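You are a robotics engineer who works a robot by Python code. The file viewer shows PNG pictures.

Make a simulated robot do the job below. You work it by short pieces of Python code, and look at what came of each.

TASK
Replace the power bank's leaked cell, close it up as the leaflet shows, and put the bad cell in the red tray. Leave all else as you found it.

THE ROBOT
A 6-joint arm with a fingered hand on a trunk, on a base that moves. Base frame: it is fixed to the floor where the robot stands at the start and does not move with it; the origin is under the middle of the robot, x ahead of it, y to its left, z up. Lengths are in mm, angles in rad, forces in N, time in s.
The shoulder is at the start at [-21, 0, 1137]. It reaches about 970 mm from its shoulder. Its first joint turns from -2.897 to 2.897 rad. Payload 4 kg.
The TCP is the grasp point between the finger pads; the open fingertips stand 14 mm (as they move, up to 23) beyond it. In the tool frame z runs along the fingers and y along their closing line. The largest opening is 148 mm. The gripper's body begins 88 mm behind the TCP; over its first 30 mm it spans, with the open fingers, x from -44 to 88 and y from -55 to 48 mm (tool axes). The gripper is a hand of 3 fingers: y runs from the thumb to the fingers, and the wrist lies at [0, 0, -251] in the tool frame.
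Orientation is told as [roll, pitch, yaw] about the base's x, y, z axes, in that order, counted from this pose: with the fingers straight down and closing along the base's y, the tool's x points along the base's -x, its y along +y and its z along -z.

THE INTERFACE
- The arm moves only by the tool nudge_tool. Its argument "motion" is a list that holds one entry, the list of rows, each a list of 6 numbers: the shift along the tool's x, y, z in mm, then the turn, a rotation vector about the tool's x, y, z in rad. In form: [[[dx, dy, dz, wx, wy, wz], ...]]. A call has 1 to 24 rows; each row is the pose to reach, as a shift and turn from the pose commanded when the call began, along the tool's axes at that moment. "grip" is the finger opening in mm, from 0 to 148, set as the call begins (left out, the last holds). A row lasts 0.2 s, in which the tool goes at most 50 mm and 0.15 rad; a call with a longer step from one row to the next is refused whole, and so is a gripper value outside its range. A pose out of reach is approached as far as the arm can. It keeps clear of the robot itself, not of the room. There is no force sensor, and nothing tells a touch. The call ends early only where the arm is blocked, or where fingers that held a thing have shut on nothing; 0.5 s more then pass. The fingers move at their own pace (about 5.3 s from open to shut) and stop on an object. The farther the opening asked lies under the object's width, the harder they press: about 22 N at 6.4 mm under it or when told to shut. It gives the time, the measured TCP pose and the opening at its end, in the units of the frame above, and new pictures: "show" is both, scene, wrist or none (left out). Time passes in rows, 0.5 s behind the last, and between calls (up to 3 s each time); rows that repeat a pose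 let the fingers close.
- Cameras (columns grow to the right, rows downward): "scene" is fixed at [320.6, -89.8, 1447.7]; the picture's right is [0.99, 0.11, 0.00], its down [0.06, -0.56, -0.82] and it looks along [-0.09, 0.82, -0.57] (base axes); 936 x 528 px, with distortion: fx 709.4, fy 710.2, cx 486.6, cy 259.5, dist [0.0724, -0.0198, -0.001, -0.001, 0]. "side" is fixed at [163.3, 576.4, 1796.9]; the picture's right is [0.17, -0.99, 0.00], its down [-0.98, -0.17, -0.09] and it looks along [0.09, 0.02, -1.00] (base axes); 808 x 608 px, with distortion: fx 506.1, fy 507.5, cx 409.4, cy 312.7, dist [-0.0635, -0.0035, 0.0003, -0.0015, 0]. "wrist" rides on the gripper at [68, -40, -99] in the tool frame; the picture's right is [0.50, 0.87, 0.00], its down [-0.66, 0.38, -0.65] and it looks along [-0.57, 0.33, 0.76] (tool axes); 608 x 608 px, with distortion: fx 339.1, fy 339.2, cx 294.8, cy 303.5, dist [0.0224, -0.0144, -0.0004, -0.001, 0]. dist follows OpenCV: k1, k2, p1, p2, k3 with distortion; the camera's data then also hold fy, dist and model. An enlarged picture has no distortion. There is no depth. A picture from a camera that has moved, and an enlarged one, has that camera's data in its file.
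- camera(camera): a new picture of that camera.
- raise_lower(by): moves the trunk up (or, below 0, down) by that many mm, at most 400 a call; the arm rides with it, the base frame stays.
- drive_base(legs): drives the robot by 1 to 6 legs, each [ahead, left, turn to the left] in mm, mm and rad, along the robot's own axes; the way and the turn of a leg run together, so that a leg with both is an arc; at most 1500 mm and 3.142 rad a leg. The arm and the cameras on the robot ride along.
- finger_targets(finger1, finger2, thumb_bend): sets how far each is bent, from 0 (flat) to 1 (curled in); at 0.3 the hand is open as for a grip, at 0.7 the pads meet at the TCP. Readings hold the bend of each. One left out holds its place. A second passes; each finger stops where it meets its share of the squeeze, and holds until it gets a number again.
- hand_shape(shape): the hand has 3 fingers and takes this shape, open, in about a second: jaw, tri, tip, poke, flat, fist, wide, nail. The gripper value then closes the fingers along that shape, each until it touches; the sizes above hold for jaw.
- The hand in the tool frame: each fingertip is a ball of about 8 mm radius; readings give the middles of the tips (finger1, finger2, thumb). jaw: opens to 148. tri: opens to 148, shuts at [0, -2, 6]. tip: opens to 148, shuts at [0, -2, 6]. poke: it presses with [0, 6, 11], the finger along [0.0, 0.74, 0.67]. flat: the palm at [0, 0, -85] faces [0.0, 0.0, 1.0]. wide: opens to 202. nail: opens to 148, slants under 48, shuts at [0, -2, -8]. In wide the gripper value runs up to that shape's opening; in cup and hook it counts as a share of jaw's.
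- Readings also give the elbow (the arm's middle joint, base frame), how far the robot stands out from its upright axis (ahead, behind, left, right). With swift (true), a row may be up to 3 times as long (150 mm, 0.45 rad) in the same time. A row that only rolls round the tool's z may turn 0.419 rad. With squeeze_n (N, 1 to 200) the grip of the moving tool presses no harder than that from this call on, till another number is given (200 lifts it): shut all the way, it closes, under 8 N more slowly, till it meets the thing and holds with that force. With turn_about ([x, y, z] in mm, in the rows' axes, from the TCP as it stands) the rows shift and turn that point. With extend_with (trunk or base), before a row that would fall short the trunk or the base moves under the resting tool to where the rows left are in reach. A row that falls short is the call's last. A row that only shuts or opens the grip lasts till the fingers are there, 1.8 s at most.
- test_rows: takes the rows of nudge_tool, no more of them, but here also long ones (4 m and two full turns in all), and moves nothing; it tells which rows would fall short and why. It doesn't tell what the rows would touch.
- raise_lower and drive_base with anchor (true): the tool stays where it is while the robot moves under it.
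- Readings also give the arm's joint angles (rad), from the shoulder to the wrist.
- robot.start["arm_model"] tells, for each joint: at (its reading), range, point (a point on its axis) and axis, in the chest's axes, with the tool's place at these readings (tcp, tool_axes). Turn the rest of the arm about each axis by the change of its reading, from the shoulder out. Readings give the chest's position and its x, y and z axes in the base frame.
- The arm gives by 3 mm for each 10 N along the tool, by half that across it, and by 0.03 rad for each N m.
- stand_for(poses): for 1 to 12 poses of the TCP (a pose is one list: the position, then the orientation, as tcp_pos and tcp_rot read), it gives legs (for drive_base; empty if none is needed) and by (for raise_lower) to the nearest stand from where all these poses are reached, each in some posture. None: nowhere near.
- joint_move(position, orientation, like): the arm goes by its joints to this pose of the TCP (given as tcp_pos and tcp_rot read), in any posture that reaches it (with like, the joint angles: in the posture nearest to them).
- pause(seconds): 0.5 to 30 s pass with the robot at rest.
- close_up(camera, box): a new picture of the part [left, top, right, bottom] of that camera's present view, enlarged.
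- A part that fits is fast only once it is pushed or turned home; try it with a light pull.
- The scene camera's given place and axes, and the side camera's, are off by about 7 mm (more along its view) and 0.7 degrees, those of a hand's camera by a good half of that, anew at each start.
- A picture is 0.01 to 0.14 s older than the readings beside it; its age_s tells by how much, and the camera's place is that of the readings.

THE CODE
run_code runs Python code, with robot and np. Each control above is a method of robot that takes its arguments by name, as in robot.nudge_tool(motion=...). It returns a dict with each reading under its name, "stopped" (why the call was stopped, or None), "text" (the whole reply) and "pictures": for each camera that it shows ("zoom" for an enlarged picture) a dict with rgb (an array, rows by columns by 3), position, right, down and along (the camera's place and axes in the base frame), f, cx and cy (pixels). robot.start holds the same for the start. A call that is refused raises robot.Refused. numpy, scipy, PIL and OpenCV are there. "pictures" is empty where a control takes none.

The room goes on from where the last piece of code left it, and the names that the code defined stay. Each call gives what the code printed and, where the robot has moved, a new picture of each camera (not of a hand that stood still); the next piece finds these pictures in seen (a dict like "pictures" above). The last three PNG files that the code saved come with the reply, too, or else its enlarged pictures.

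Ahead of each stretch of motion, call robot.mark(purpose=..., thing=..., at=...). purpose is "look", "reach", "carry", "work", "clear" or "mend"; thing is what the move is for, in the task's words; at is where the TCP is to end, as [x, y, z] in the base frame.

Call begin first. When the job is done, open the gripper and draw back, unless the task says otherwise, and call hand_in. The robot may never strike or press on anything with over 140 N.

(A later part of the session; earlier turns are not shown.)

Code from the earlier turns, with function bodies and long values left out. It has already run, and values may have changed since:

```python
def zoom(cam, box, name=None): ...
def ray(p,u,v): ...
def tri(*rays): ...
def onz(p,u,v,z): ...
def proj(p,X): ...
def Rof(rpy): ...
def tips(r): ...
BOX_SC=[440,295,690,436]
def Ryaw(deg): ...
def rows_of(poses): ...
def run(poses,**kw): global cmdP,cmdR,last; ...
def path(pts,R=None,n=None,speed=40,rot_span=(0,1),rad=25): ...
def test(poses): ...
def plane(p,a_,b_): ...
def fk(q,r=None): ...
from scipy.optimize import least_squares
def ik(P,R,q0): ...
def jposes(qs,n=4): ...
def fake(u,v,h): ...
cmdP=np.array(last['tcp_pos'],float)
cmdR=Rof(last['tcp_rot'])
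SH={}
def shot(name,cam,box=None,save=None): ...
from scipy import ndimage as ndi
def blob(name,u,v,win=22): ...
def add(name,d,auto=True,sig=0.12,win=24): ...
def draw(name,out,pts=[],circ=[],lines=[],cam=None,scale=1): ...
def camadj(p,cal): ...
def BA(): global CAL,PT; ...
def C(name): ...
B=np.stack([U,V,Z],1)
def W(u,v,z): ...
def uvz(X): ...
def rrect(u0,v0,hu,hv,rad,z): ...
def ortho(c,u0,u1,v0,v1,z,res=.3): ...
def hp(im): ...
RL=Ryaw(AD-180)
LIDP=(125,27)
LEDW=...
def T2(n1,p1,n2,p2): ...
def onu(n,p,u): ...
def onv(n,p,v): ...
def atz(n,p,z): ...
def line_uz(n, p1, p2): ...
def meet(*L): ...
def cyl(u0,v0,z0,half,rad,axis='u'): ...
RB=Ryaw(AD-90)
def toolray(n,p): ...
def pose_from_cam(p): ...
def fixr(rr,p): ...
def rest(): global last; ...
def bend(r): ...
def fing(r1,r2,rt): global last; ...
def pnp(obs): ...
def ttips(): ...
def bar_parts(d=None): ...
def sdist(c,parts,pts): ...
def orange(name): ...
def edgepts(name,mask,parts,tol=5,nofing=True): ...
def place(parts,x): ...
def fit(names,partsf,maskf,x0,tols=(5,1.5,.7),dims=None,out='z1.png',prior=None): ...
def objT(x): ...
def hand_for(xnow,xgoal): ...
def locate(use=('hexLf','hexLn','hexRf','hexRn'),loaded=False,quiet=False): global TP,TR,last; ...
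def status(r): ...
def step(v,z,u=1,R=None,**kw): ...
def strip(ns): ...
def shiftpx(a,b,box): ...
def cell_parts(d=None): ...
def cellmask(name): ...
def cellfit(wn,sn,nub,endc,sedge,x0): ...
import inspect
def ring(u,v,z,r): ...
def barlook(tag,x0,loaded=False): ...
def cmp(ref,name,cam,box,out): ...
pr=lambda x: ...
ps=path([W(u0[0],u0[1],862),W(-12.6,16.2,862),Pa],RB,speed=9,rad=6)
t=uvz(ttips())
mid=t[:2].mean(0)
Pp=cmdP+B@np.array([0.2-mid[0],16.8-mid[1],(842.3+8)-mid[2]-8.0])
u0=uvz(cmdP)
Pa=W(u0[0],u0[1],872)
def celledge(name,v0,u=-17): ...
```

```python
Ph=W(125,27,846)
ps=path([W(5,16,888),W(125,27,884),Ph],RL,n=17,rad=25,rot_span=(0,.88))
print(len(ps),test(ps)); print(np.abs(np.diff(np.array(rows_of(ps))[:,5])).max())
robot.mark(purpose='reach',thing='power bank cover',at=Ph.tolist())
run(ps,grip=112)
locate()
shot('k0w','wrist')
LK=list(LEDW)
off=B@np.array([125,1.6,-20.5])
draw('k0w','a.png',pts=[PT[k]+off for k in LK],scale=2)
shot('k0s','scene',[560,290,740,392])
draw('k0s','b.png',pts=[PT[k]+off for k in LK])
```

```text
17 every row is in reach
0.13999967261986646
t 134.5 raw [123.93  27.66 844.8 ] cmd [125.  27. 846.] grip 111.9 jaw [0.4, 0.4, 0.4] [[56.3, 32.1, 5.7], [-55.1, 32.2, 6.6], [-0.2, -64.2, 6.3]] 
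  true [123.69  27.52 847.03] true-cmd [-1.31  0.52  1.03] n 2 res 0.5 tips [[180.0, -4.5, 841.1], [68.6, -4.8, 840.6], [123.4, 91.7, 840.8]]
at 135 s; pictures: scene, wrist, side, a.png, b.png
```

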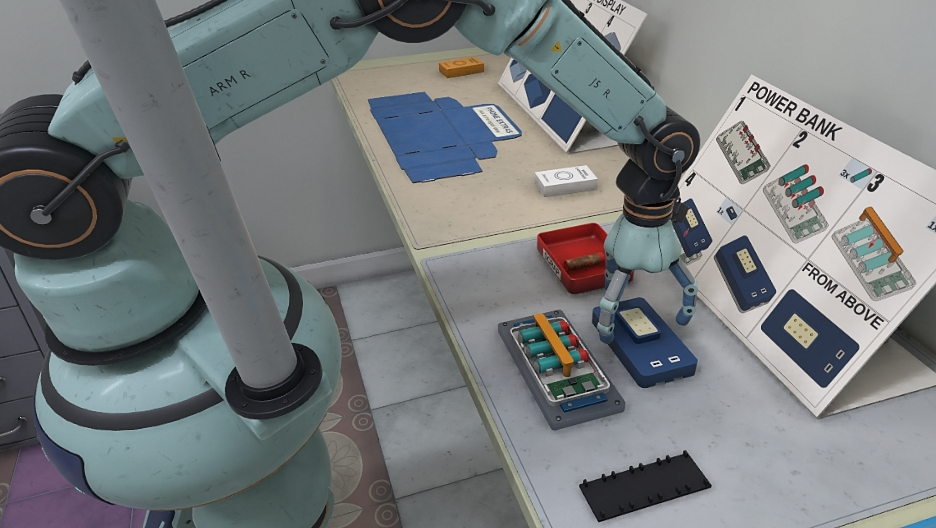

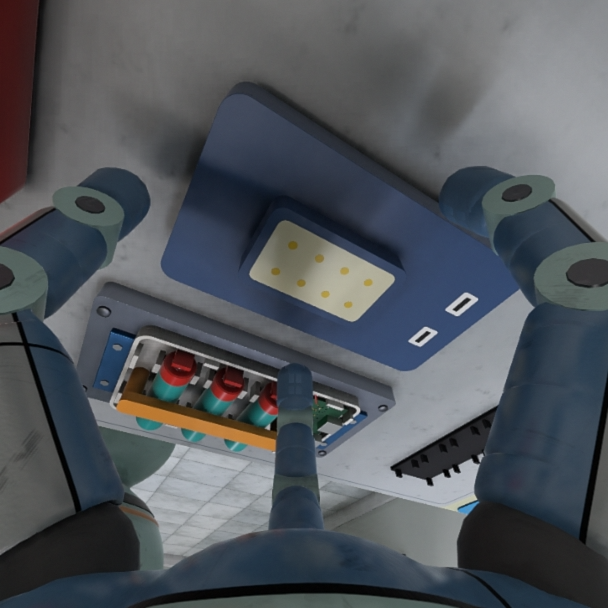

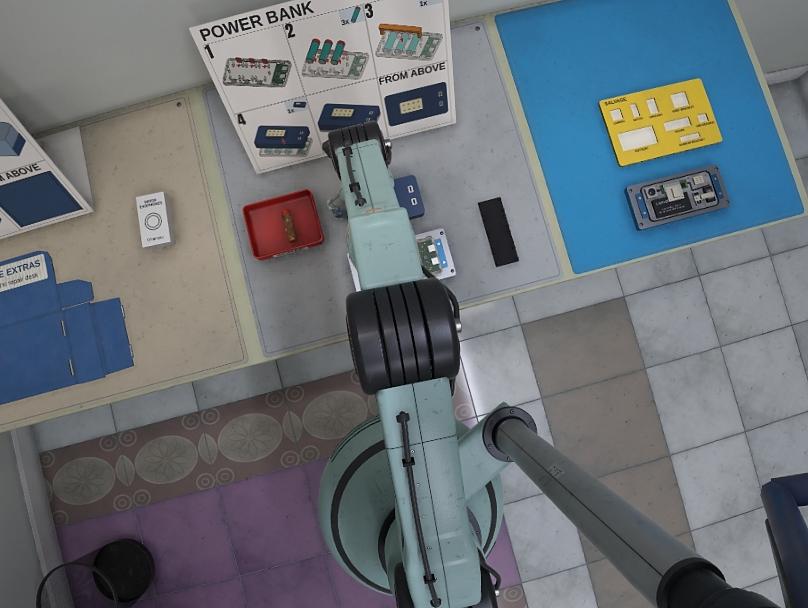

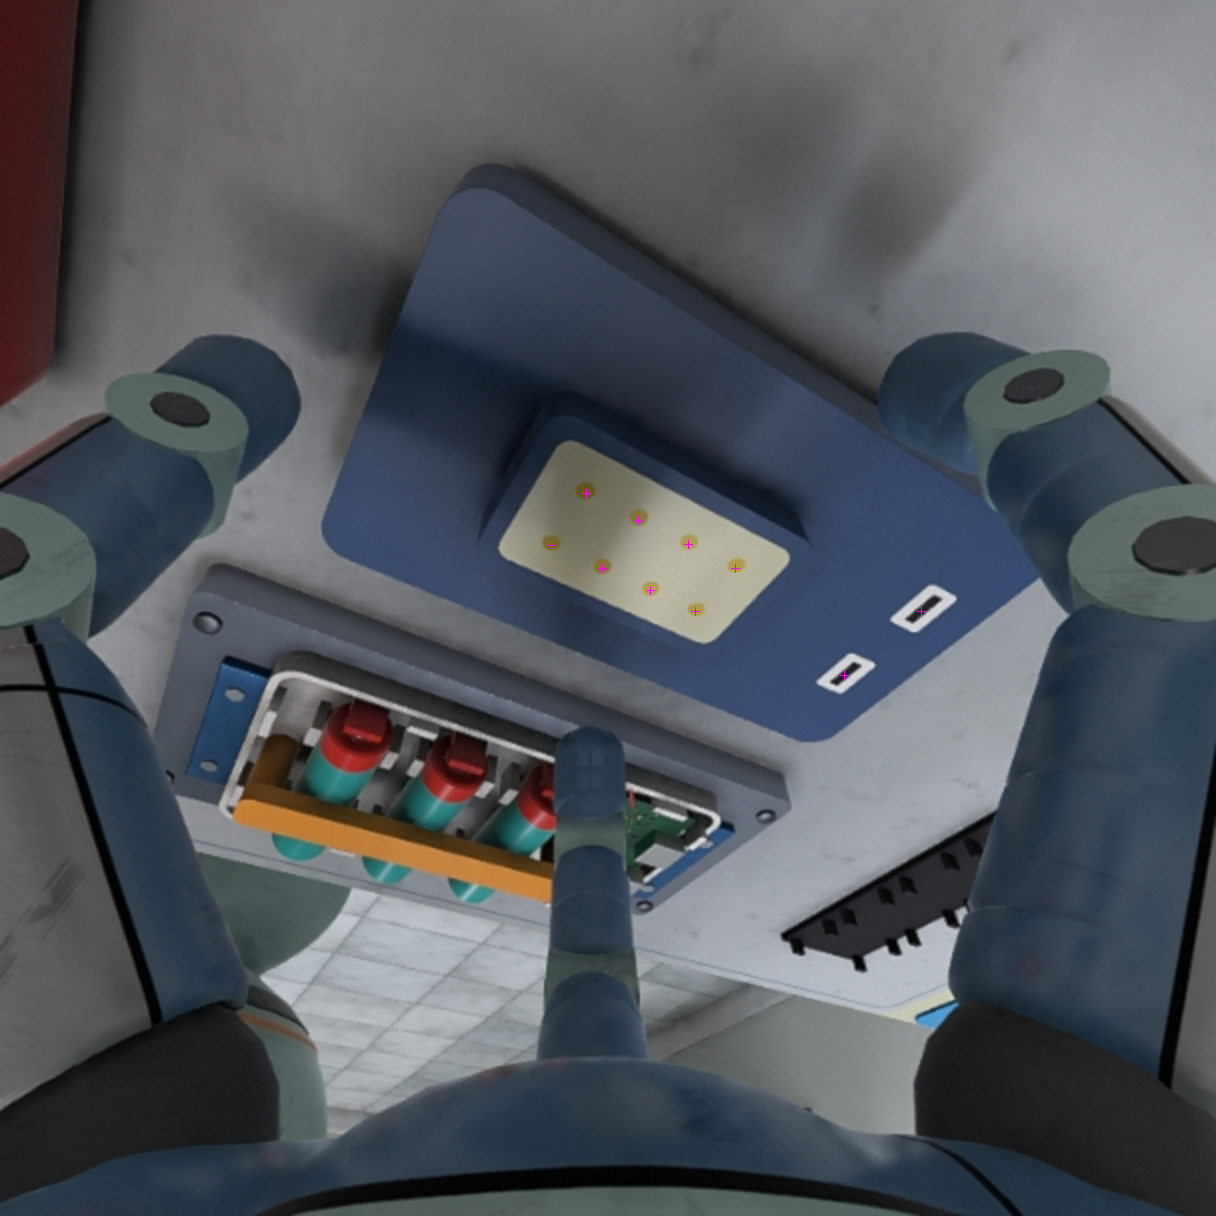

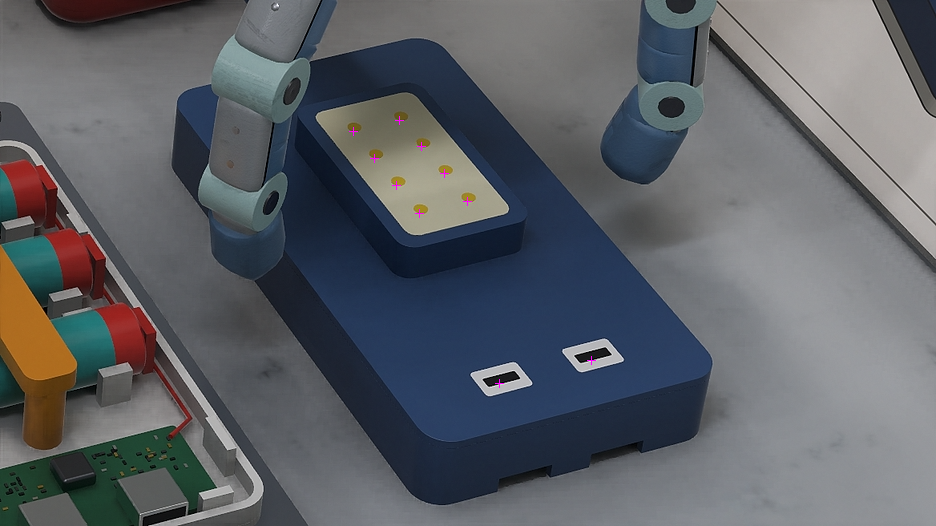

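```python
LOC={k:uvz(PT[k])-np.array([0,0,823.3]) for k in LK}
def cov_pts(x):
    p,r=objT(x); return {k:p+r@LOC[k] for k in LK}
def feats(name):
    im=ndi.gaussian_filter(SH[name]['rgb'].astype(float),(.7,.7,0));R_,G_,B_=im[...,0],im[...,1],im[...,2]
    y=(R_-B_)/(R_+5); m=(y>.47)&(G_>.68*R_)&(R_>50)
    lab,n=ndi.label(m);L=[(np.array(ndi.center_of_mass(lab==i))[::-1],(lab==i).sum()) for i in range(1,n+1) if (lab==i).sum()>20]
    w=(np.abs(y)<.2)&(R_>95); f=ndi.binary_fill_holes(w)
    lab,n=ndi.label(f);U=[]
    for i,sl in enumerate(ndi.find_objects(lab),1):
        mm=lab[sl]==i
        if 150<mm.sum()<9000 and (mm&~w[sl]).sum()>.1*mm.sum():
            cy,cx=ndi.center_of_mass(mm);U.append((np.array([cx+sl[1].start,cy+sl[0].start]),mm.sum()))
    return L,U
def covfit(names,x0,tol=4.5,quiet=False):
    x=np.array(x0,float);F={n:feats(n) for n in names};CC={n:C(n) for n in names}
    for it in range(2):
        obs=[];P=cov_pts(x)
        for n in names:
            c=CC[n]
            for k in LK:
                q=proj(c,P[k]);sc=c['f']/((P[k]-c['position'])@c['along']);cand=F[n][k[0]=='u']
                if not cand: continue
                d=[np.linalg.norm(a-q)/sc for a,_ in cand];i=int(np.argmin(d))
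                if d[i]<(tol if it==0 else .6): obs.append((n,k,cand[i][0],sc))
        f=lambda x:np.concatenate([(proj(CC[n],P_[k])-q)/sc for P_ in [cov_pts(x)] for n,k,q,sc in obs])
        s=least_squares(f,x,loss='soft_l1',f_scale=.1);x=s.x
    if not quiet: print('cover',x.round(2),'n',[sum(o[0]==n for o in obs) for n in names],'rms',np.sqrt(np.mean(s.fun**2)).round(3))
    return x
shot('k0wz','wrist',[230,140,490,400])
xc=covfit(['k0wz','k0s'],[125,1.6,803.5,0,0,0])
xcw=covfit(['k0wz'],xc)
for n in (['ref_s'],['ref_sn'],['w4a'],['w4a','ref_s']): covfit(n,[0,0,823.3,0,0,0])
print(uvz(TP)-xcw[:3],'want',np.array([-0.5,24.4,18.0]))
```

```text
cover [125.93   2.49 803.48   0.12  -0.13   0.18] n [10, 10] rms 0.146
cover [125.95   2.24 803.26   0.19  -0.12   0.11] n [10] rms 0.024
cover [  1.47   3.37 820.41   0.19  -0.01   0.08] n [8] rms 0.02
cover [ -0.13   0.1  823.26  -0.     0.     0.16] n [2] rms 0.0
cover [  0.24   0.17 823.47   0.14  -0.16   0.01] n [10] rms 0.025
cover [  0.09   0.08 823.36   0.06  -0.13   0.1 ] n [10, 8] rms 0.054
[-2.26 25.28 43.77] want [-0.5 24.4 18. ]
at 135 s; pictures: 638_zoom.png
```

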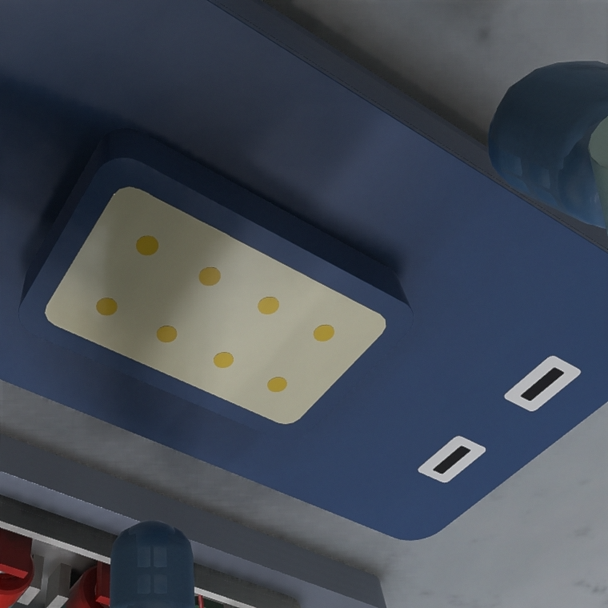

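```python
Pg=cmdP+B@np.array([1.7,-0.7,-25.7])
robot.mark(purpose='reach',thing='power bank cover',at=Pg.tolist())
run(path([Pg],speed=9),grip=100)
run([(Pg,cmdR)],grip=80)
locate()
CBOX=[200,230,540,570]
shot('k1w','wrist',CBOX,'a.png');shot('k1s','scene',[560,290,740,392],'b.png')
xc1=covfit(['k1w','k1s'],xc);xcw=covfit(['k1w'],xc1);print(uvz(TP)-xcw[:3])
```

```text
t 135.8 raw [126.78  26.69 820.  ] cmd [126.7  26.3 820.3] grip 99.5 jaw [0.43, 0.43, 0.44] [[50.8, 28.6, 5.9], [-49.8, 29.5, 6.3], [0.2, -58.3, 6.2]] 
t 136.7 raw [126.69  26.73 820.  ] cmd [126.7  26.3 820.3] grip 88.8 jaw [0.46, 0.46, 0.46] [[45.9, 25.5, 6.4], [-46.3, 25.8, 6.0], [-0.2, -52.2, 5.6]] 
  true [125.91  26.71 820.8 ] true-cmd [-0.79  0.41  0.5 ] n 0 res 0.0 tips [[171.9, 1.3, 814.3], [79.7, 0.8, 814.9], [125.5, 78.9, 815.2]]
cover [126.25   1.3  803.57   0.18  -0.09   0.34] n [10, 10] rms 0.13
cover [125.94   0.72 803.01   0.1   -0.08   0.37] n [10] rms 0.024
[-0.03 25.99 17.79]
at 137 s; pictures: scene, wrist, side, a.png, b.png
```

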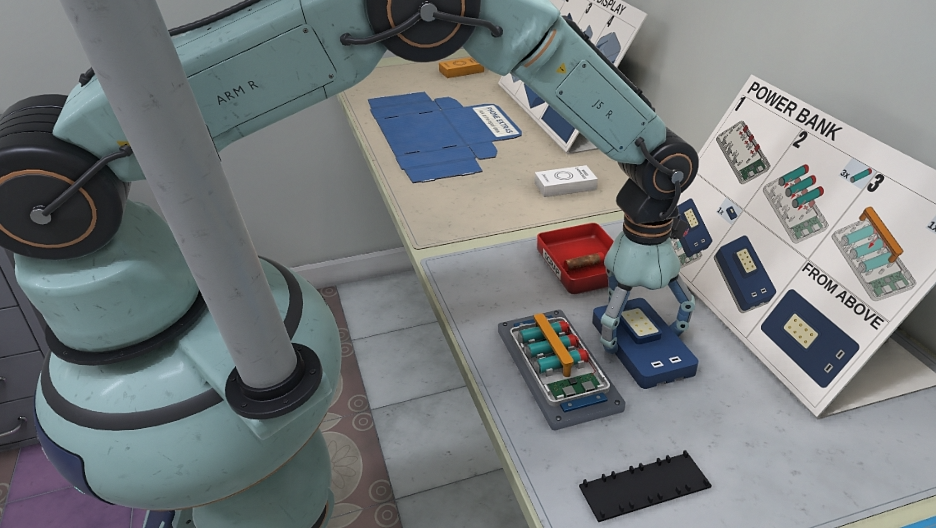

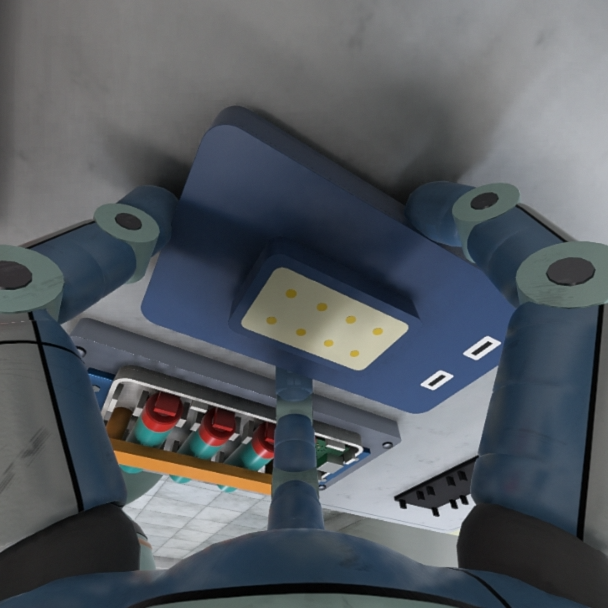

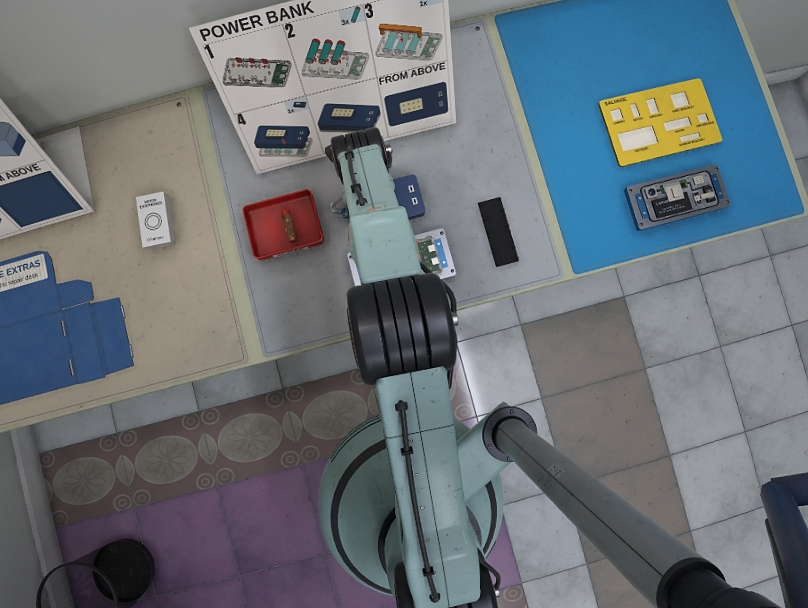

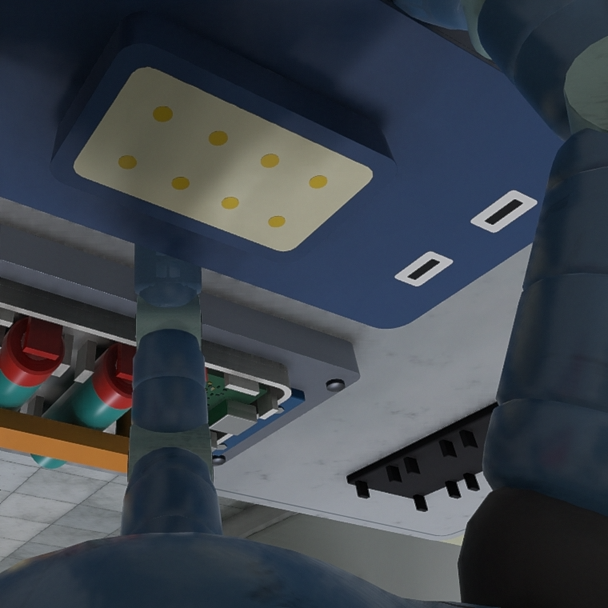

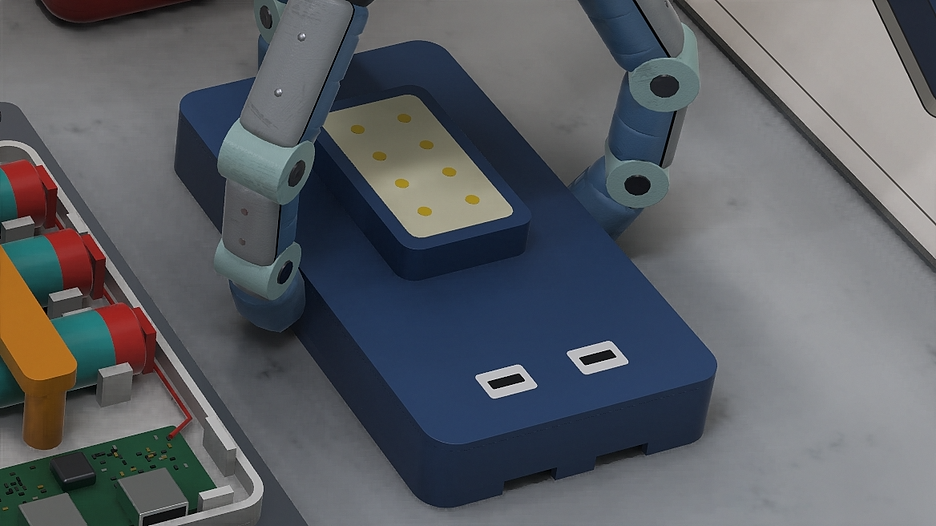

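```python
Pg,Rg=hand_for([126.2,1.2,803.5,0,0,0.3],[0.1,0.1,842,0,0,0.1]);ug=uvz(Pg);u0=uvz(cmdP)
ps=path([W(u0[0],u0[1],877),W(ug[0],ug[1],877),Pg],Rg,speed=19,rad=20)
print(ug,len(ps),test(ps))
robot.mark(purpose='carry',thing='power bank cover',at=Pg.tolist())
run(ps)
def covlook(tag,x0,loaded=False):
    locate(loaded=loaded)
    shot(tag+'w','wrist',CBOX);shot(tag+'s','scene',[470,285,656,390])
    x=covfit([tag+'w',tag+'s'],x0);xw=covfit([tag+'w'],x);print('TCP-cover',uvz(TP)-xw[:3])
    shot(tag+'n','scene',[500,345,656,433],'a.png');shot(tag+'b','scene',BOX_SC,'b.png')
    return x
xc2=covlook('k2',[0,0,842,0,0,0])
```

```text
[  0.69  25.2  858.8 ] 14 every row is in reach
t 139.9 raw [ -0.5   24.43 858.8 ] cmd [  0.69  25.2  858.8 ] grip 88.0 jaw [0.46, 0.46, 0.46] [[46.4, 26.0, 6.4], [-46.3, 25.8, 6.0], [-0.2, -52.2, 5.6]] 
  true [ -0.35  25.25 859.25] true-cmd [-1.04  0.05  0.45] n 1 res 0.9 tips [[46.1, -0.6, 852.8], [-46.6, -0.6, 853.3], [-0.7, 77.5, 853.7]]
cover [ -0.34  -0.9  841.86   0.35  -0.07   0.  ] n [10, 10] rms 0.064
cover [ -0.62  -1.24 841.45   0.3   -0.09   0.05] n [10] rms 0.019
TCP-cover [ 0.27 26.49 17.8 ]
at 140 s; pictures: scene, wrist, side, a.png, b.png
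```

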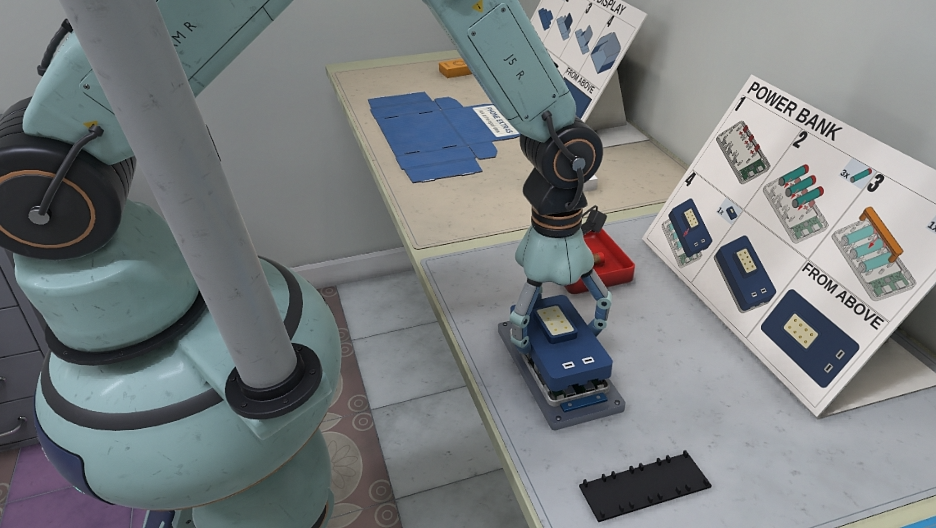

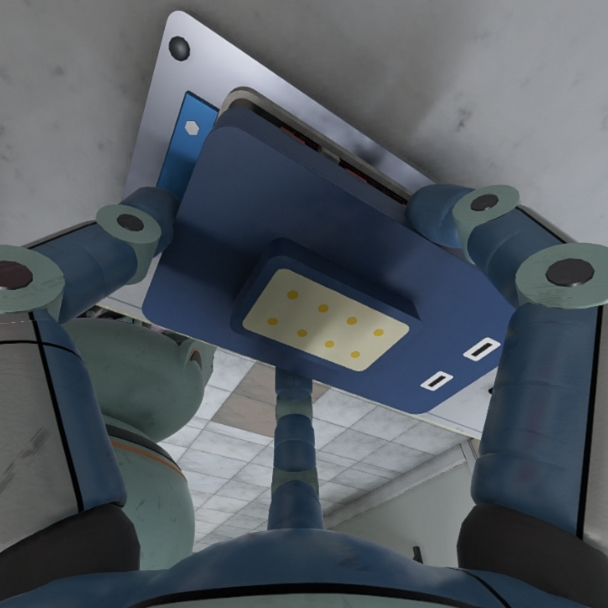

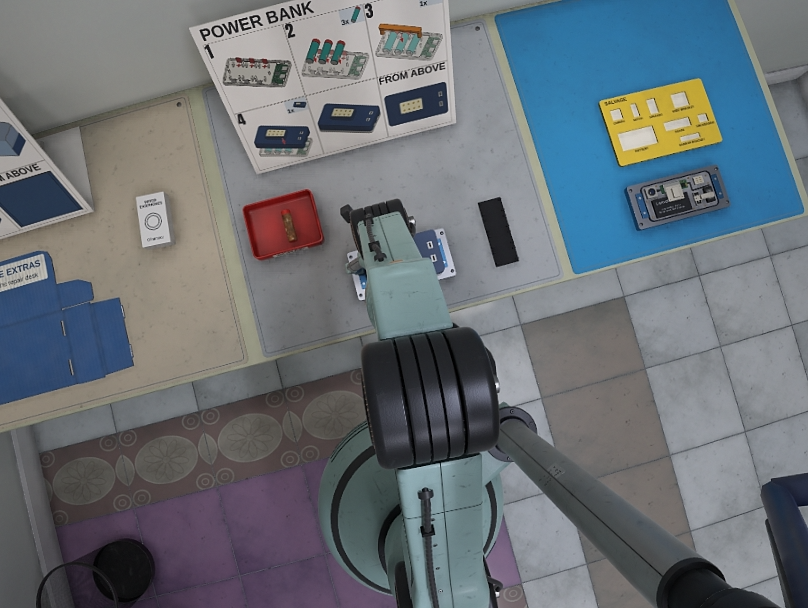

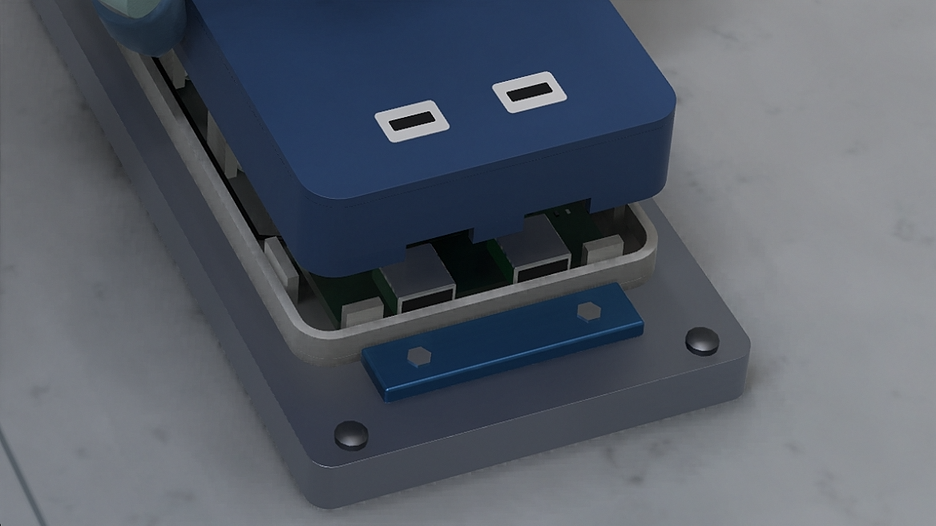

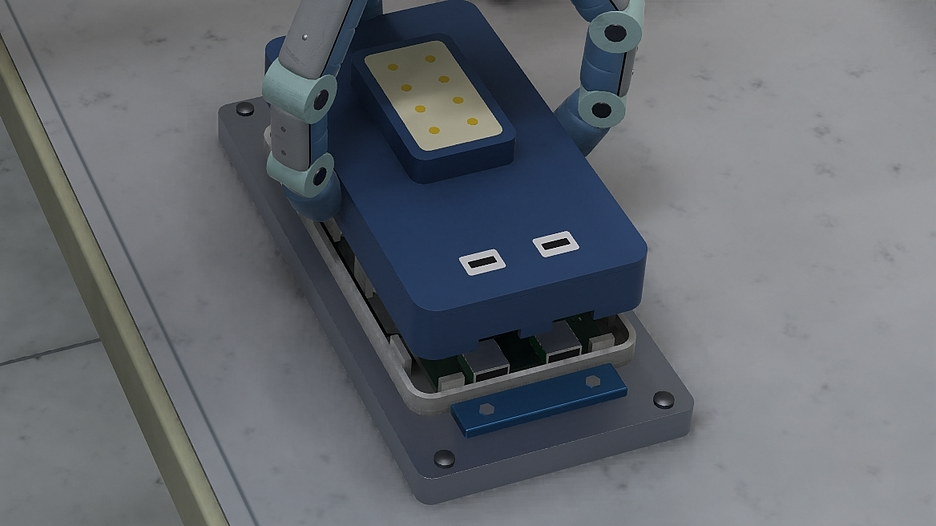

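```python
Pg,Rg=hand_for(xc2,[-0.05,-0.1,830,0.08,-0.1,0.08])
robot.mark(purpose='carry',thing='power bank cover',at=Pg.tolist())
run(path([Pg],Rg,speed=5))
xc3=covlook('k3',[0,0,830,0,0,0])
```

```text
t 141.0 raw [ -0.03  26.42 847.3 ] cmd [  0.93  26.08 846.82] grip 87.9 jaw [0.46, 0.46, 0.46] [[46.4, 26.0, 6.4], [-46.3, 25.8, 6.0], [-0.2, -52.2, 5.6]] 
  true [ -0.18  26.49 847.67] true-cmd [-1.11  0.41  0.85] n 1 res 0.4 tips [[46.3, 0.5, 841.6], [-46.4, 0.5, 841.8], [-0.5, 78.6, 841.5]]
cover [ -0.36  -0.59 829.99  -0.39  -0.22   0.21] n [10, 10] rms 0.046
cover [ -0.21  -0.41 830.18  -0.37  -0.32   0.19] n [10] rms 0.013
TCP-cover [ 0.03 26.9  17.48]
at 141 s; pictures: scene, wrist, side, a.png, b.png
```

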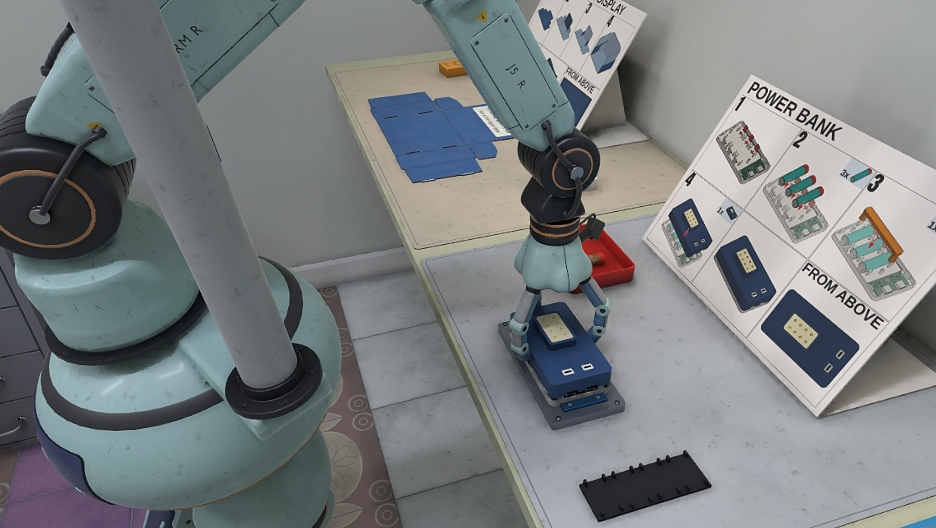

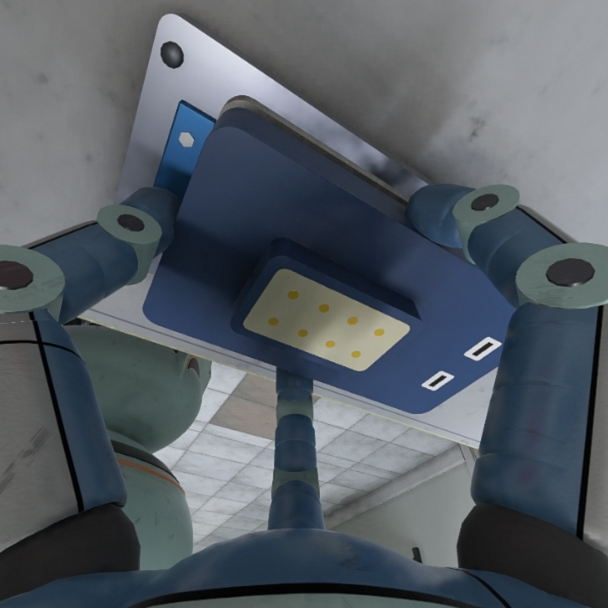

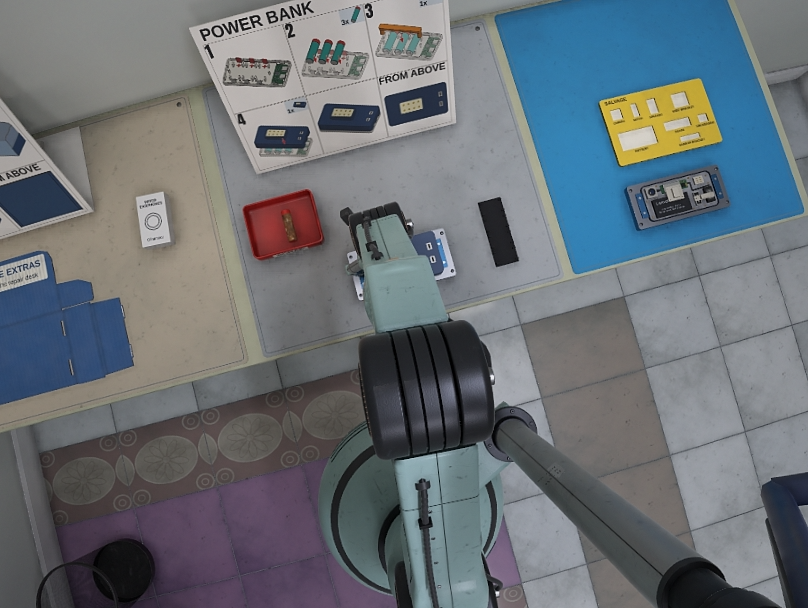

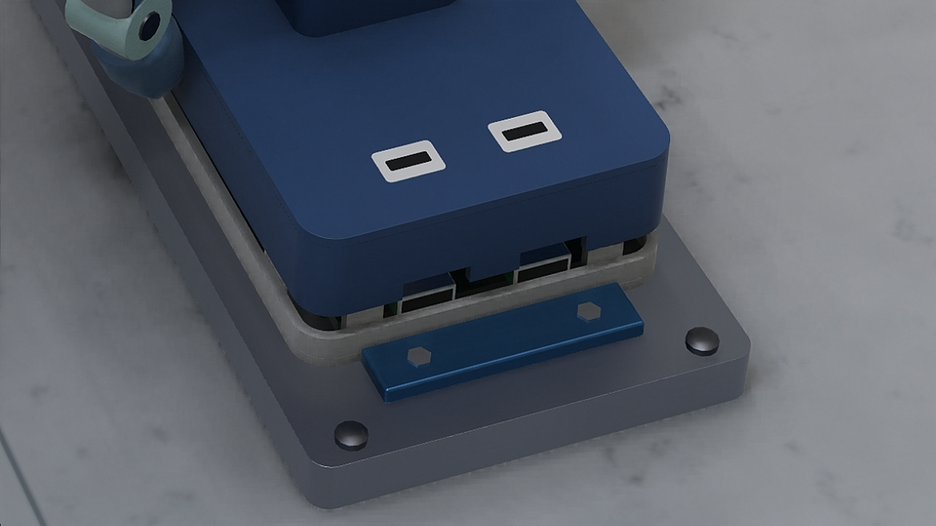

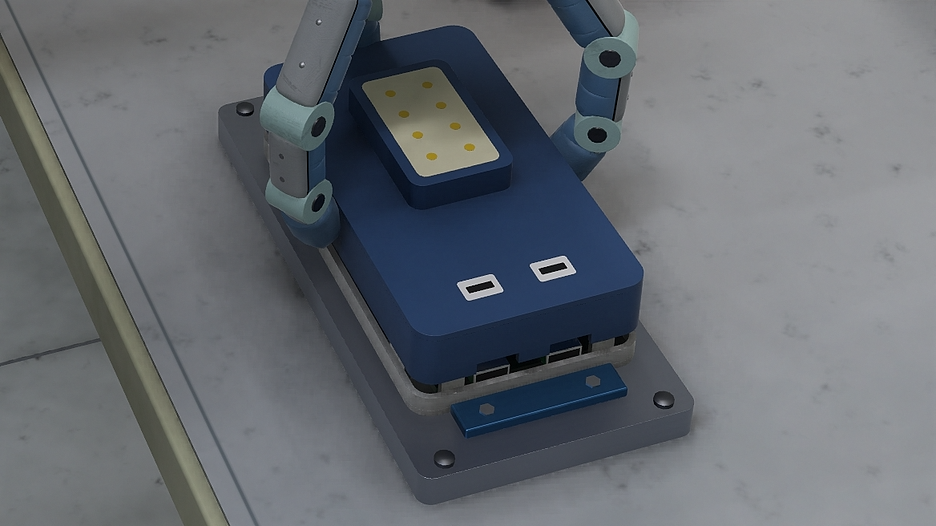

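```python
P1,R1=hand_for(xc3,[0.05,0.0,829.3,-0.1,-0.15,0.12])
P2=P1+np.array([0,0,-6.3])
robot.mark(purpose='carry',thing='power bank cover',at=P2.tolist())
run([(P1,R1)]+[(P1+np.array([0,0,-d]),R1) for d in (1.2,3,5,6.3)])
xc4=covlook('k4',[0,0,824.5,0,0,0],loaded=True)
cmp('ref_s','k4c','scene',BOX_SC,'c.png')
```

```text
t 142.3 raw [  0.58  27.02 840.9 ] cmd [  1.41  26.58 839.96] grip 88.0 jaw [0.46, 0.46, 0.46] [[46.4, 26.0, 6.4], [-46.3, 25.8, 6.0], [0.2, -51.1, 6.2]] 
  true [  0.31  27.36 841.54] true-cmd [-1.1   0.78  1.58] n 1 res 0.3 tips [[46.8, 1.4, 835.4], [-45.9, 1.4, 835.5], [0.4, 78.4, 835.2]]
cover [  0.5    0.52 824.23   0.1   -0.21   0.11] n [10, 10] rms 0.056
cover [  0.26   0.37 824.01   0.05  -0.19   0.15] n [10] rms 0.021
TCP-cover [ 0.05 26.99 17.53]
at 142 s; pictures: scene, wrist, side, a.png, b.png, c.png
```

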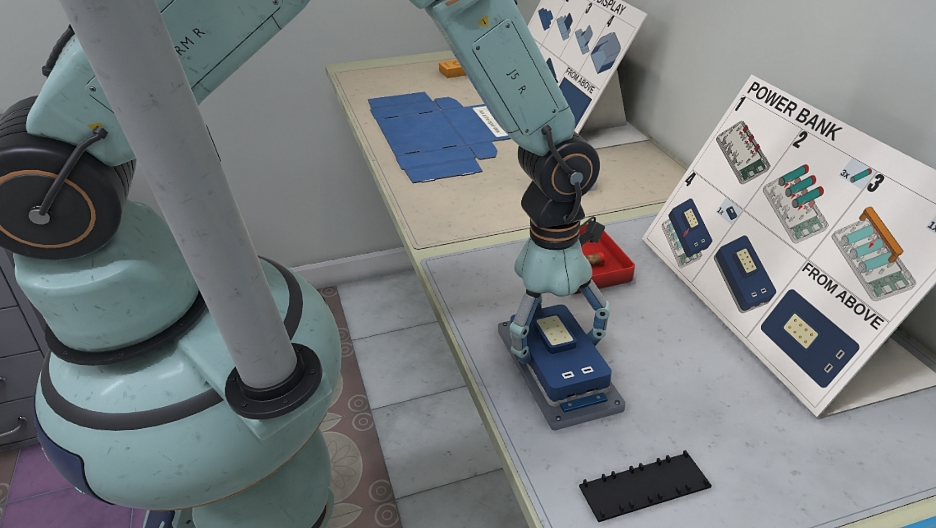

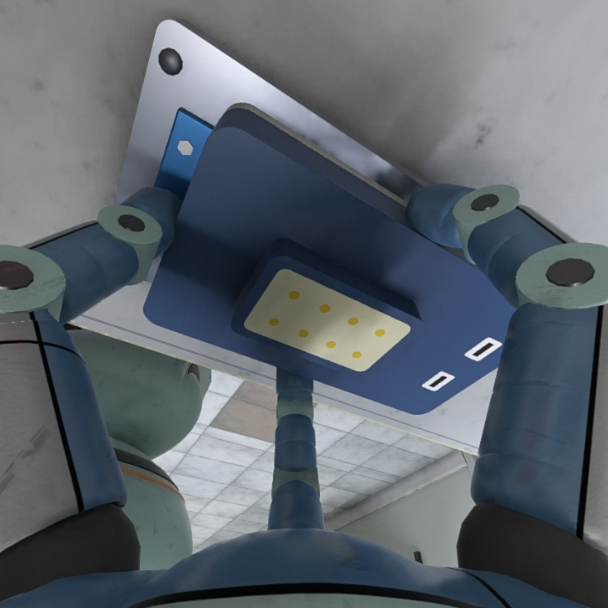

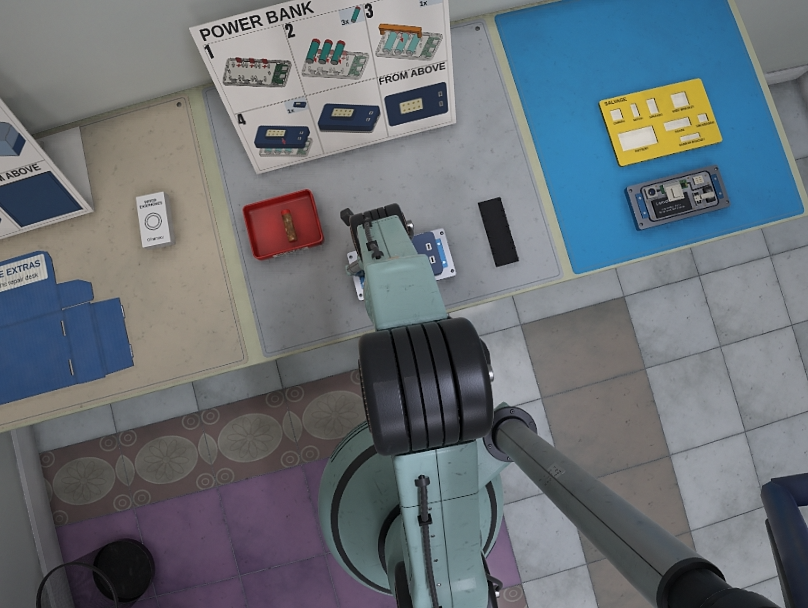

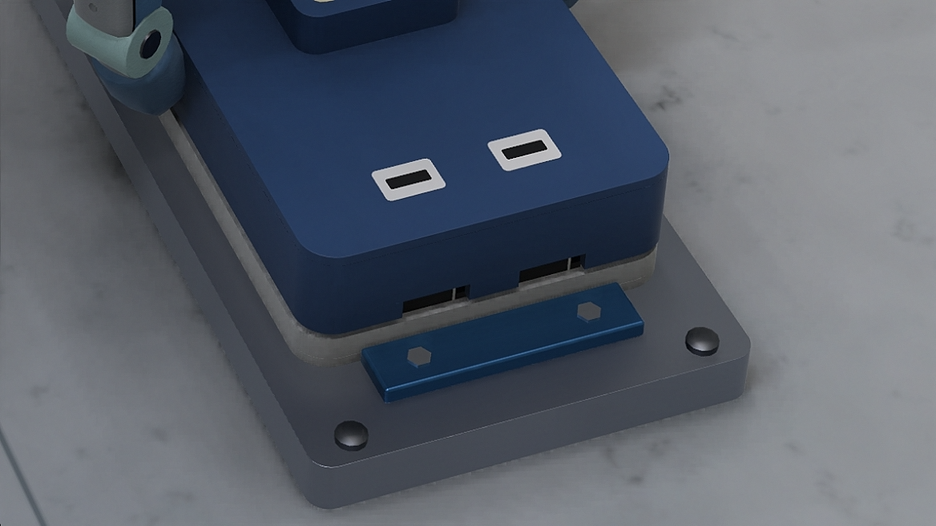

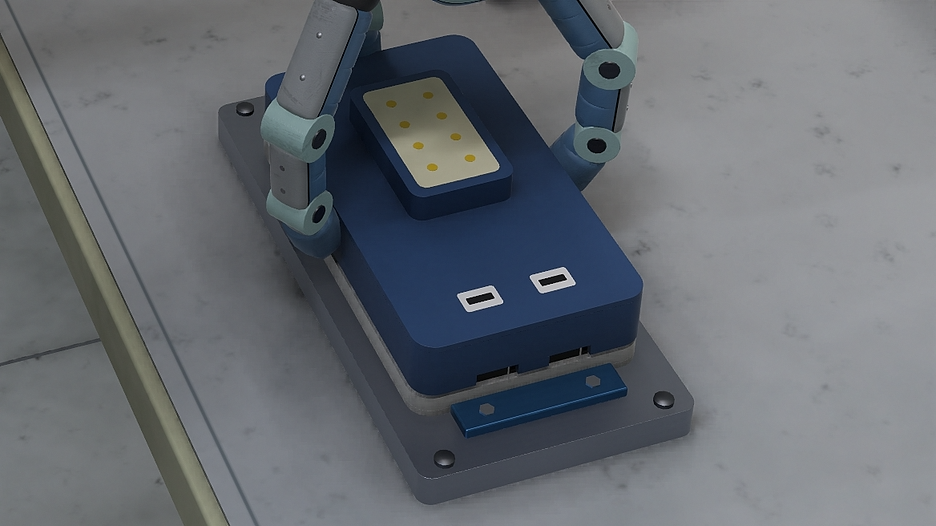

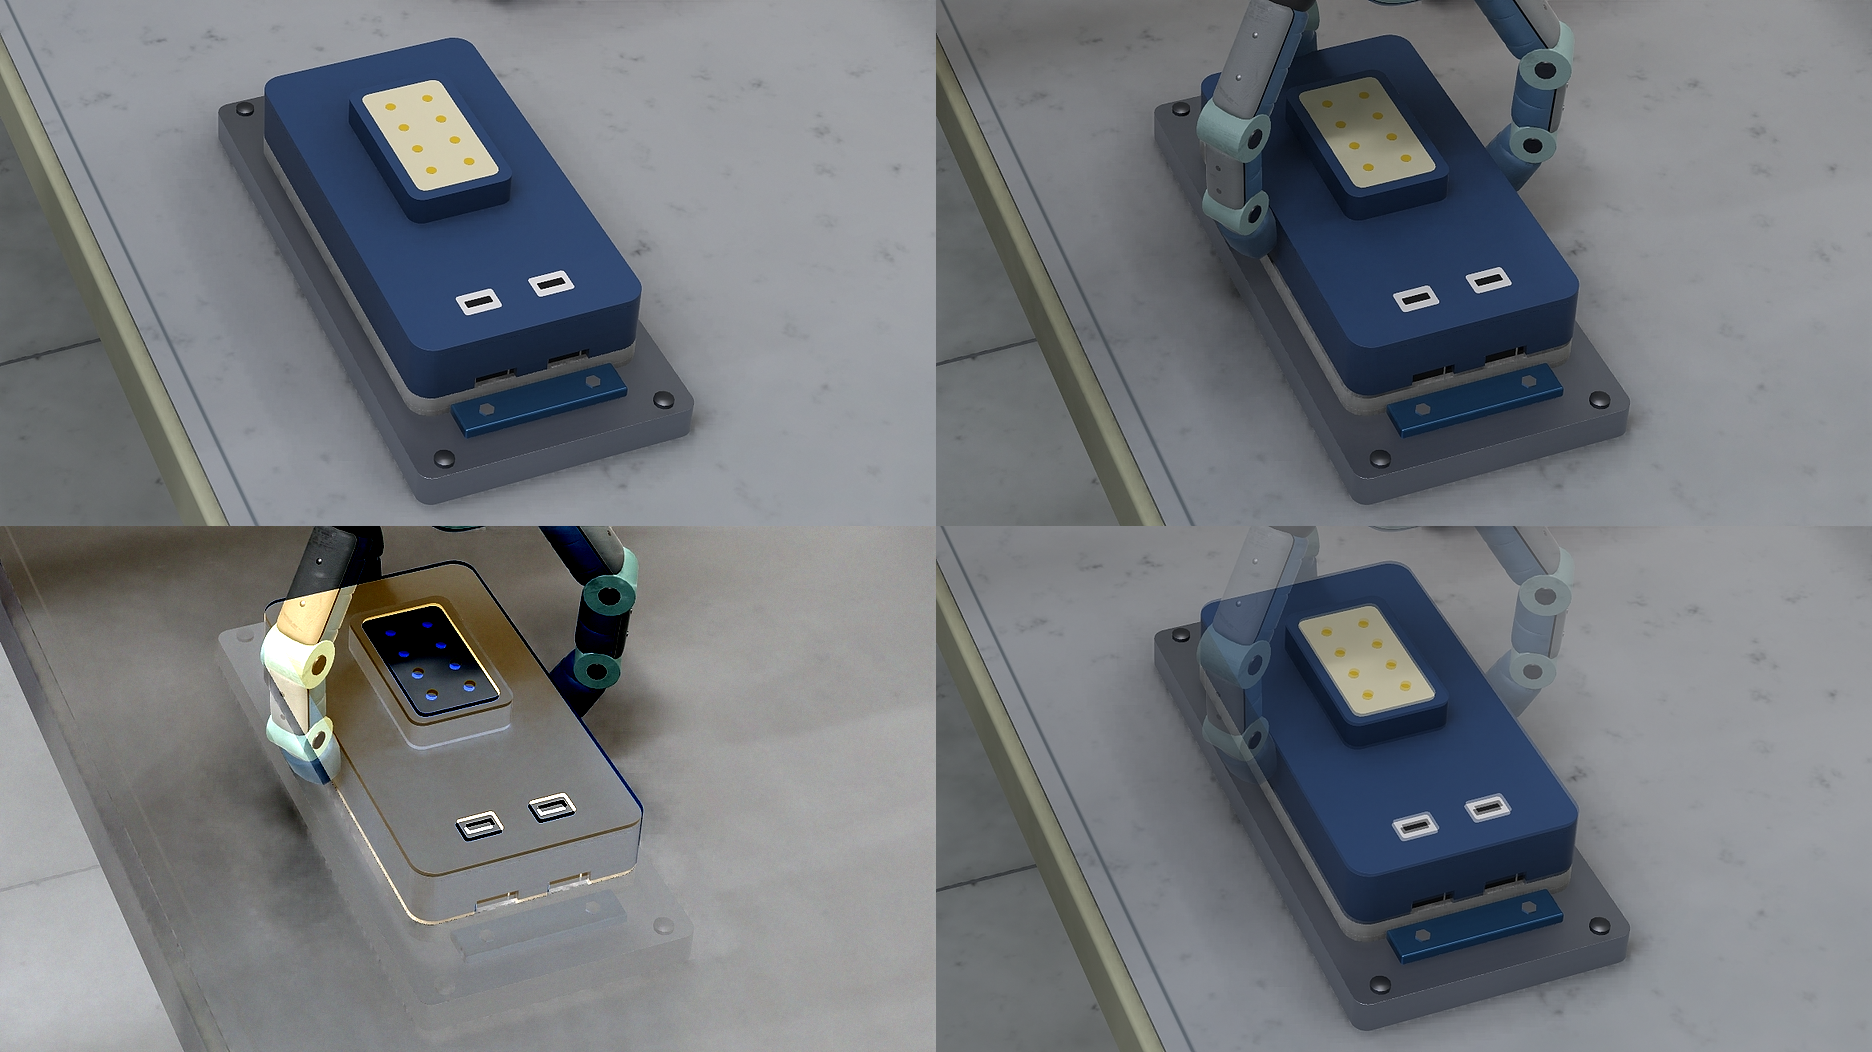

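```python
P2=cmdP+B@np.array([-0.3,-0.4,-7.0])
robot.mark(purpose='work',thing='power bank cover',at=P2.tolist())
run(path([P2],n=4))
xc5=covlook('k5',[0,0,823.5,0,0,0],loaded=True)
cmp('ref_s','k5c','scene',BOX_SC,'c.png')
```

```text
t 143.5 raw [  0.31  26.92 839.5 ] cmd [  1.11  26.18 832.96] grip 87.3 jaw [0.46, 0.46, 0.46] [[45.2, 26.1, 6.1], [-46.3, 25.8, 6.0], [-0.2, -52.0, 6.0]] 
  true [  0.33  26.96 839.38] true-cmd [-0.78  0.77  6.43] n 1 res 0.6 tips [[45.6, 1.0, 833.4], [-45.9, 1.0, 833.4], [-0.0, 78.9, 833.2]]
cover [  0.59   0.49 823.39  -0.13  -0.31   0.11] n [10, 10] rms 0.081
cover [  0.1    0.14 822.91  -0.17  -0.17   0.15] n [10] rms 0.018
TCP-cover [ 0.23 26.81 16.47]
at 144 s; pictures: scene, wrist, side, a.png, b.png, c.png
```

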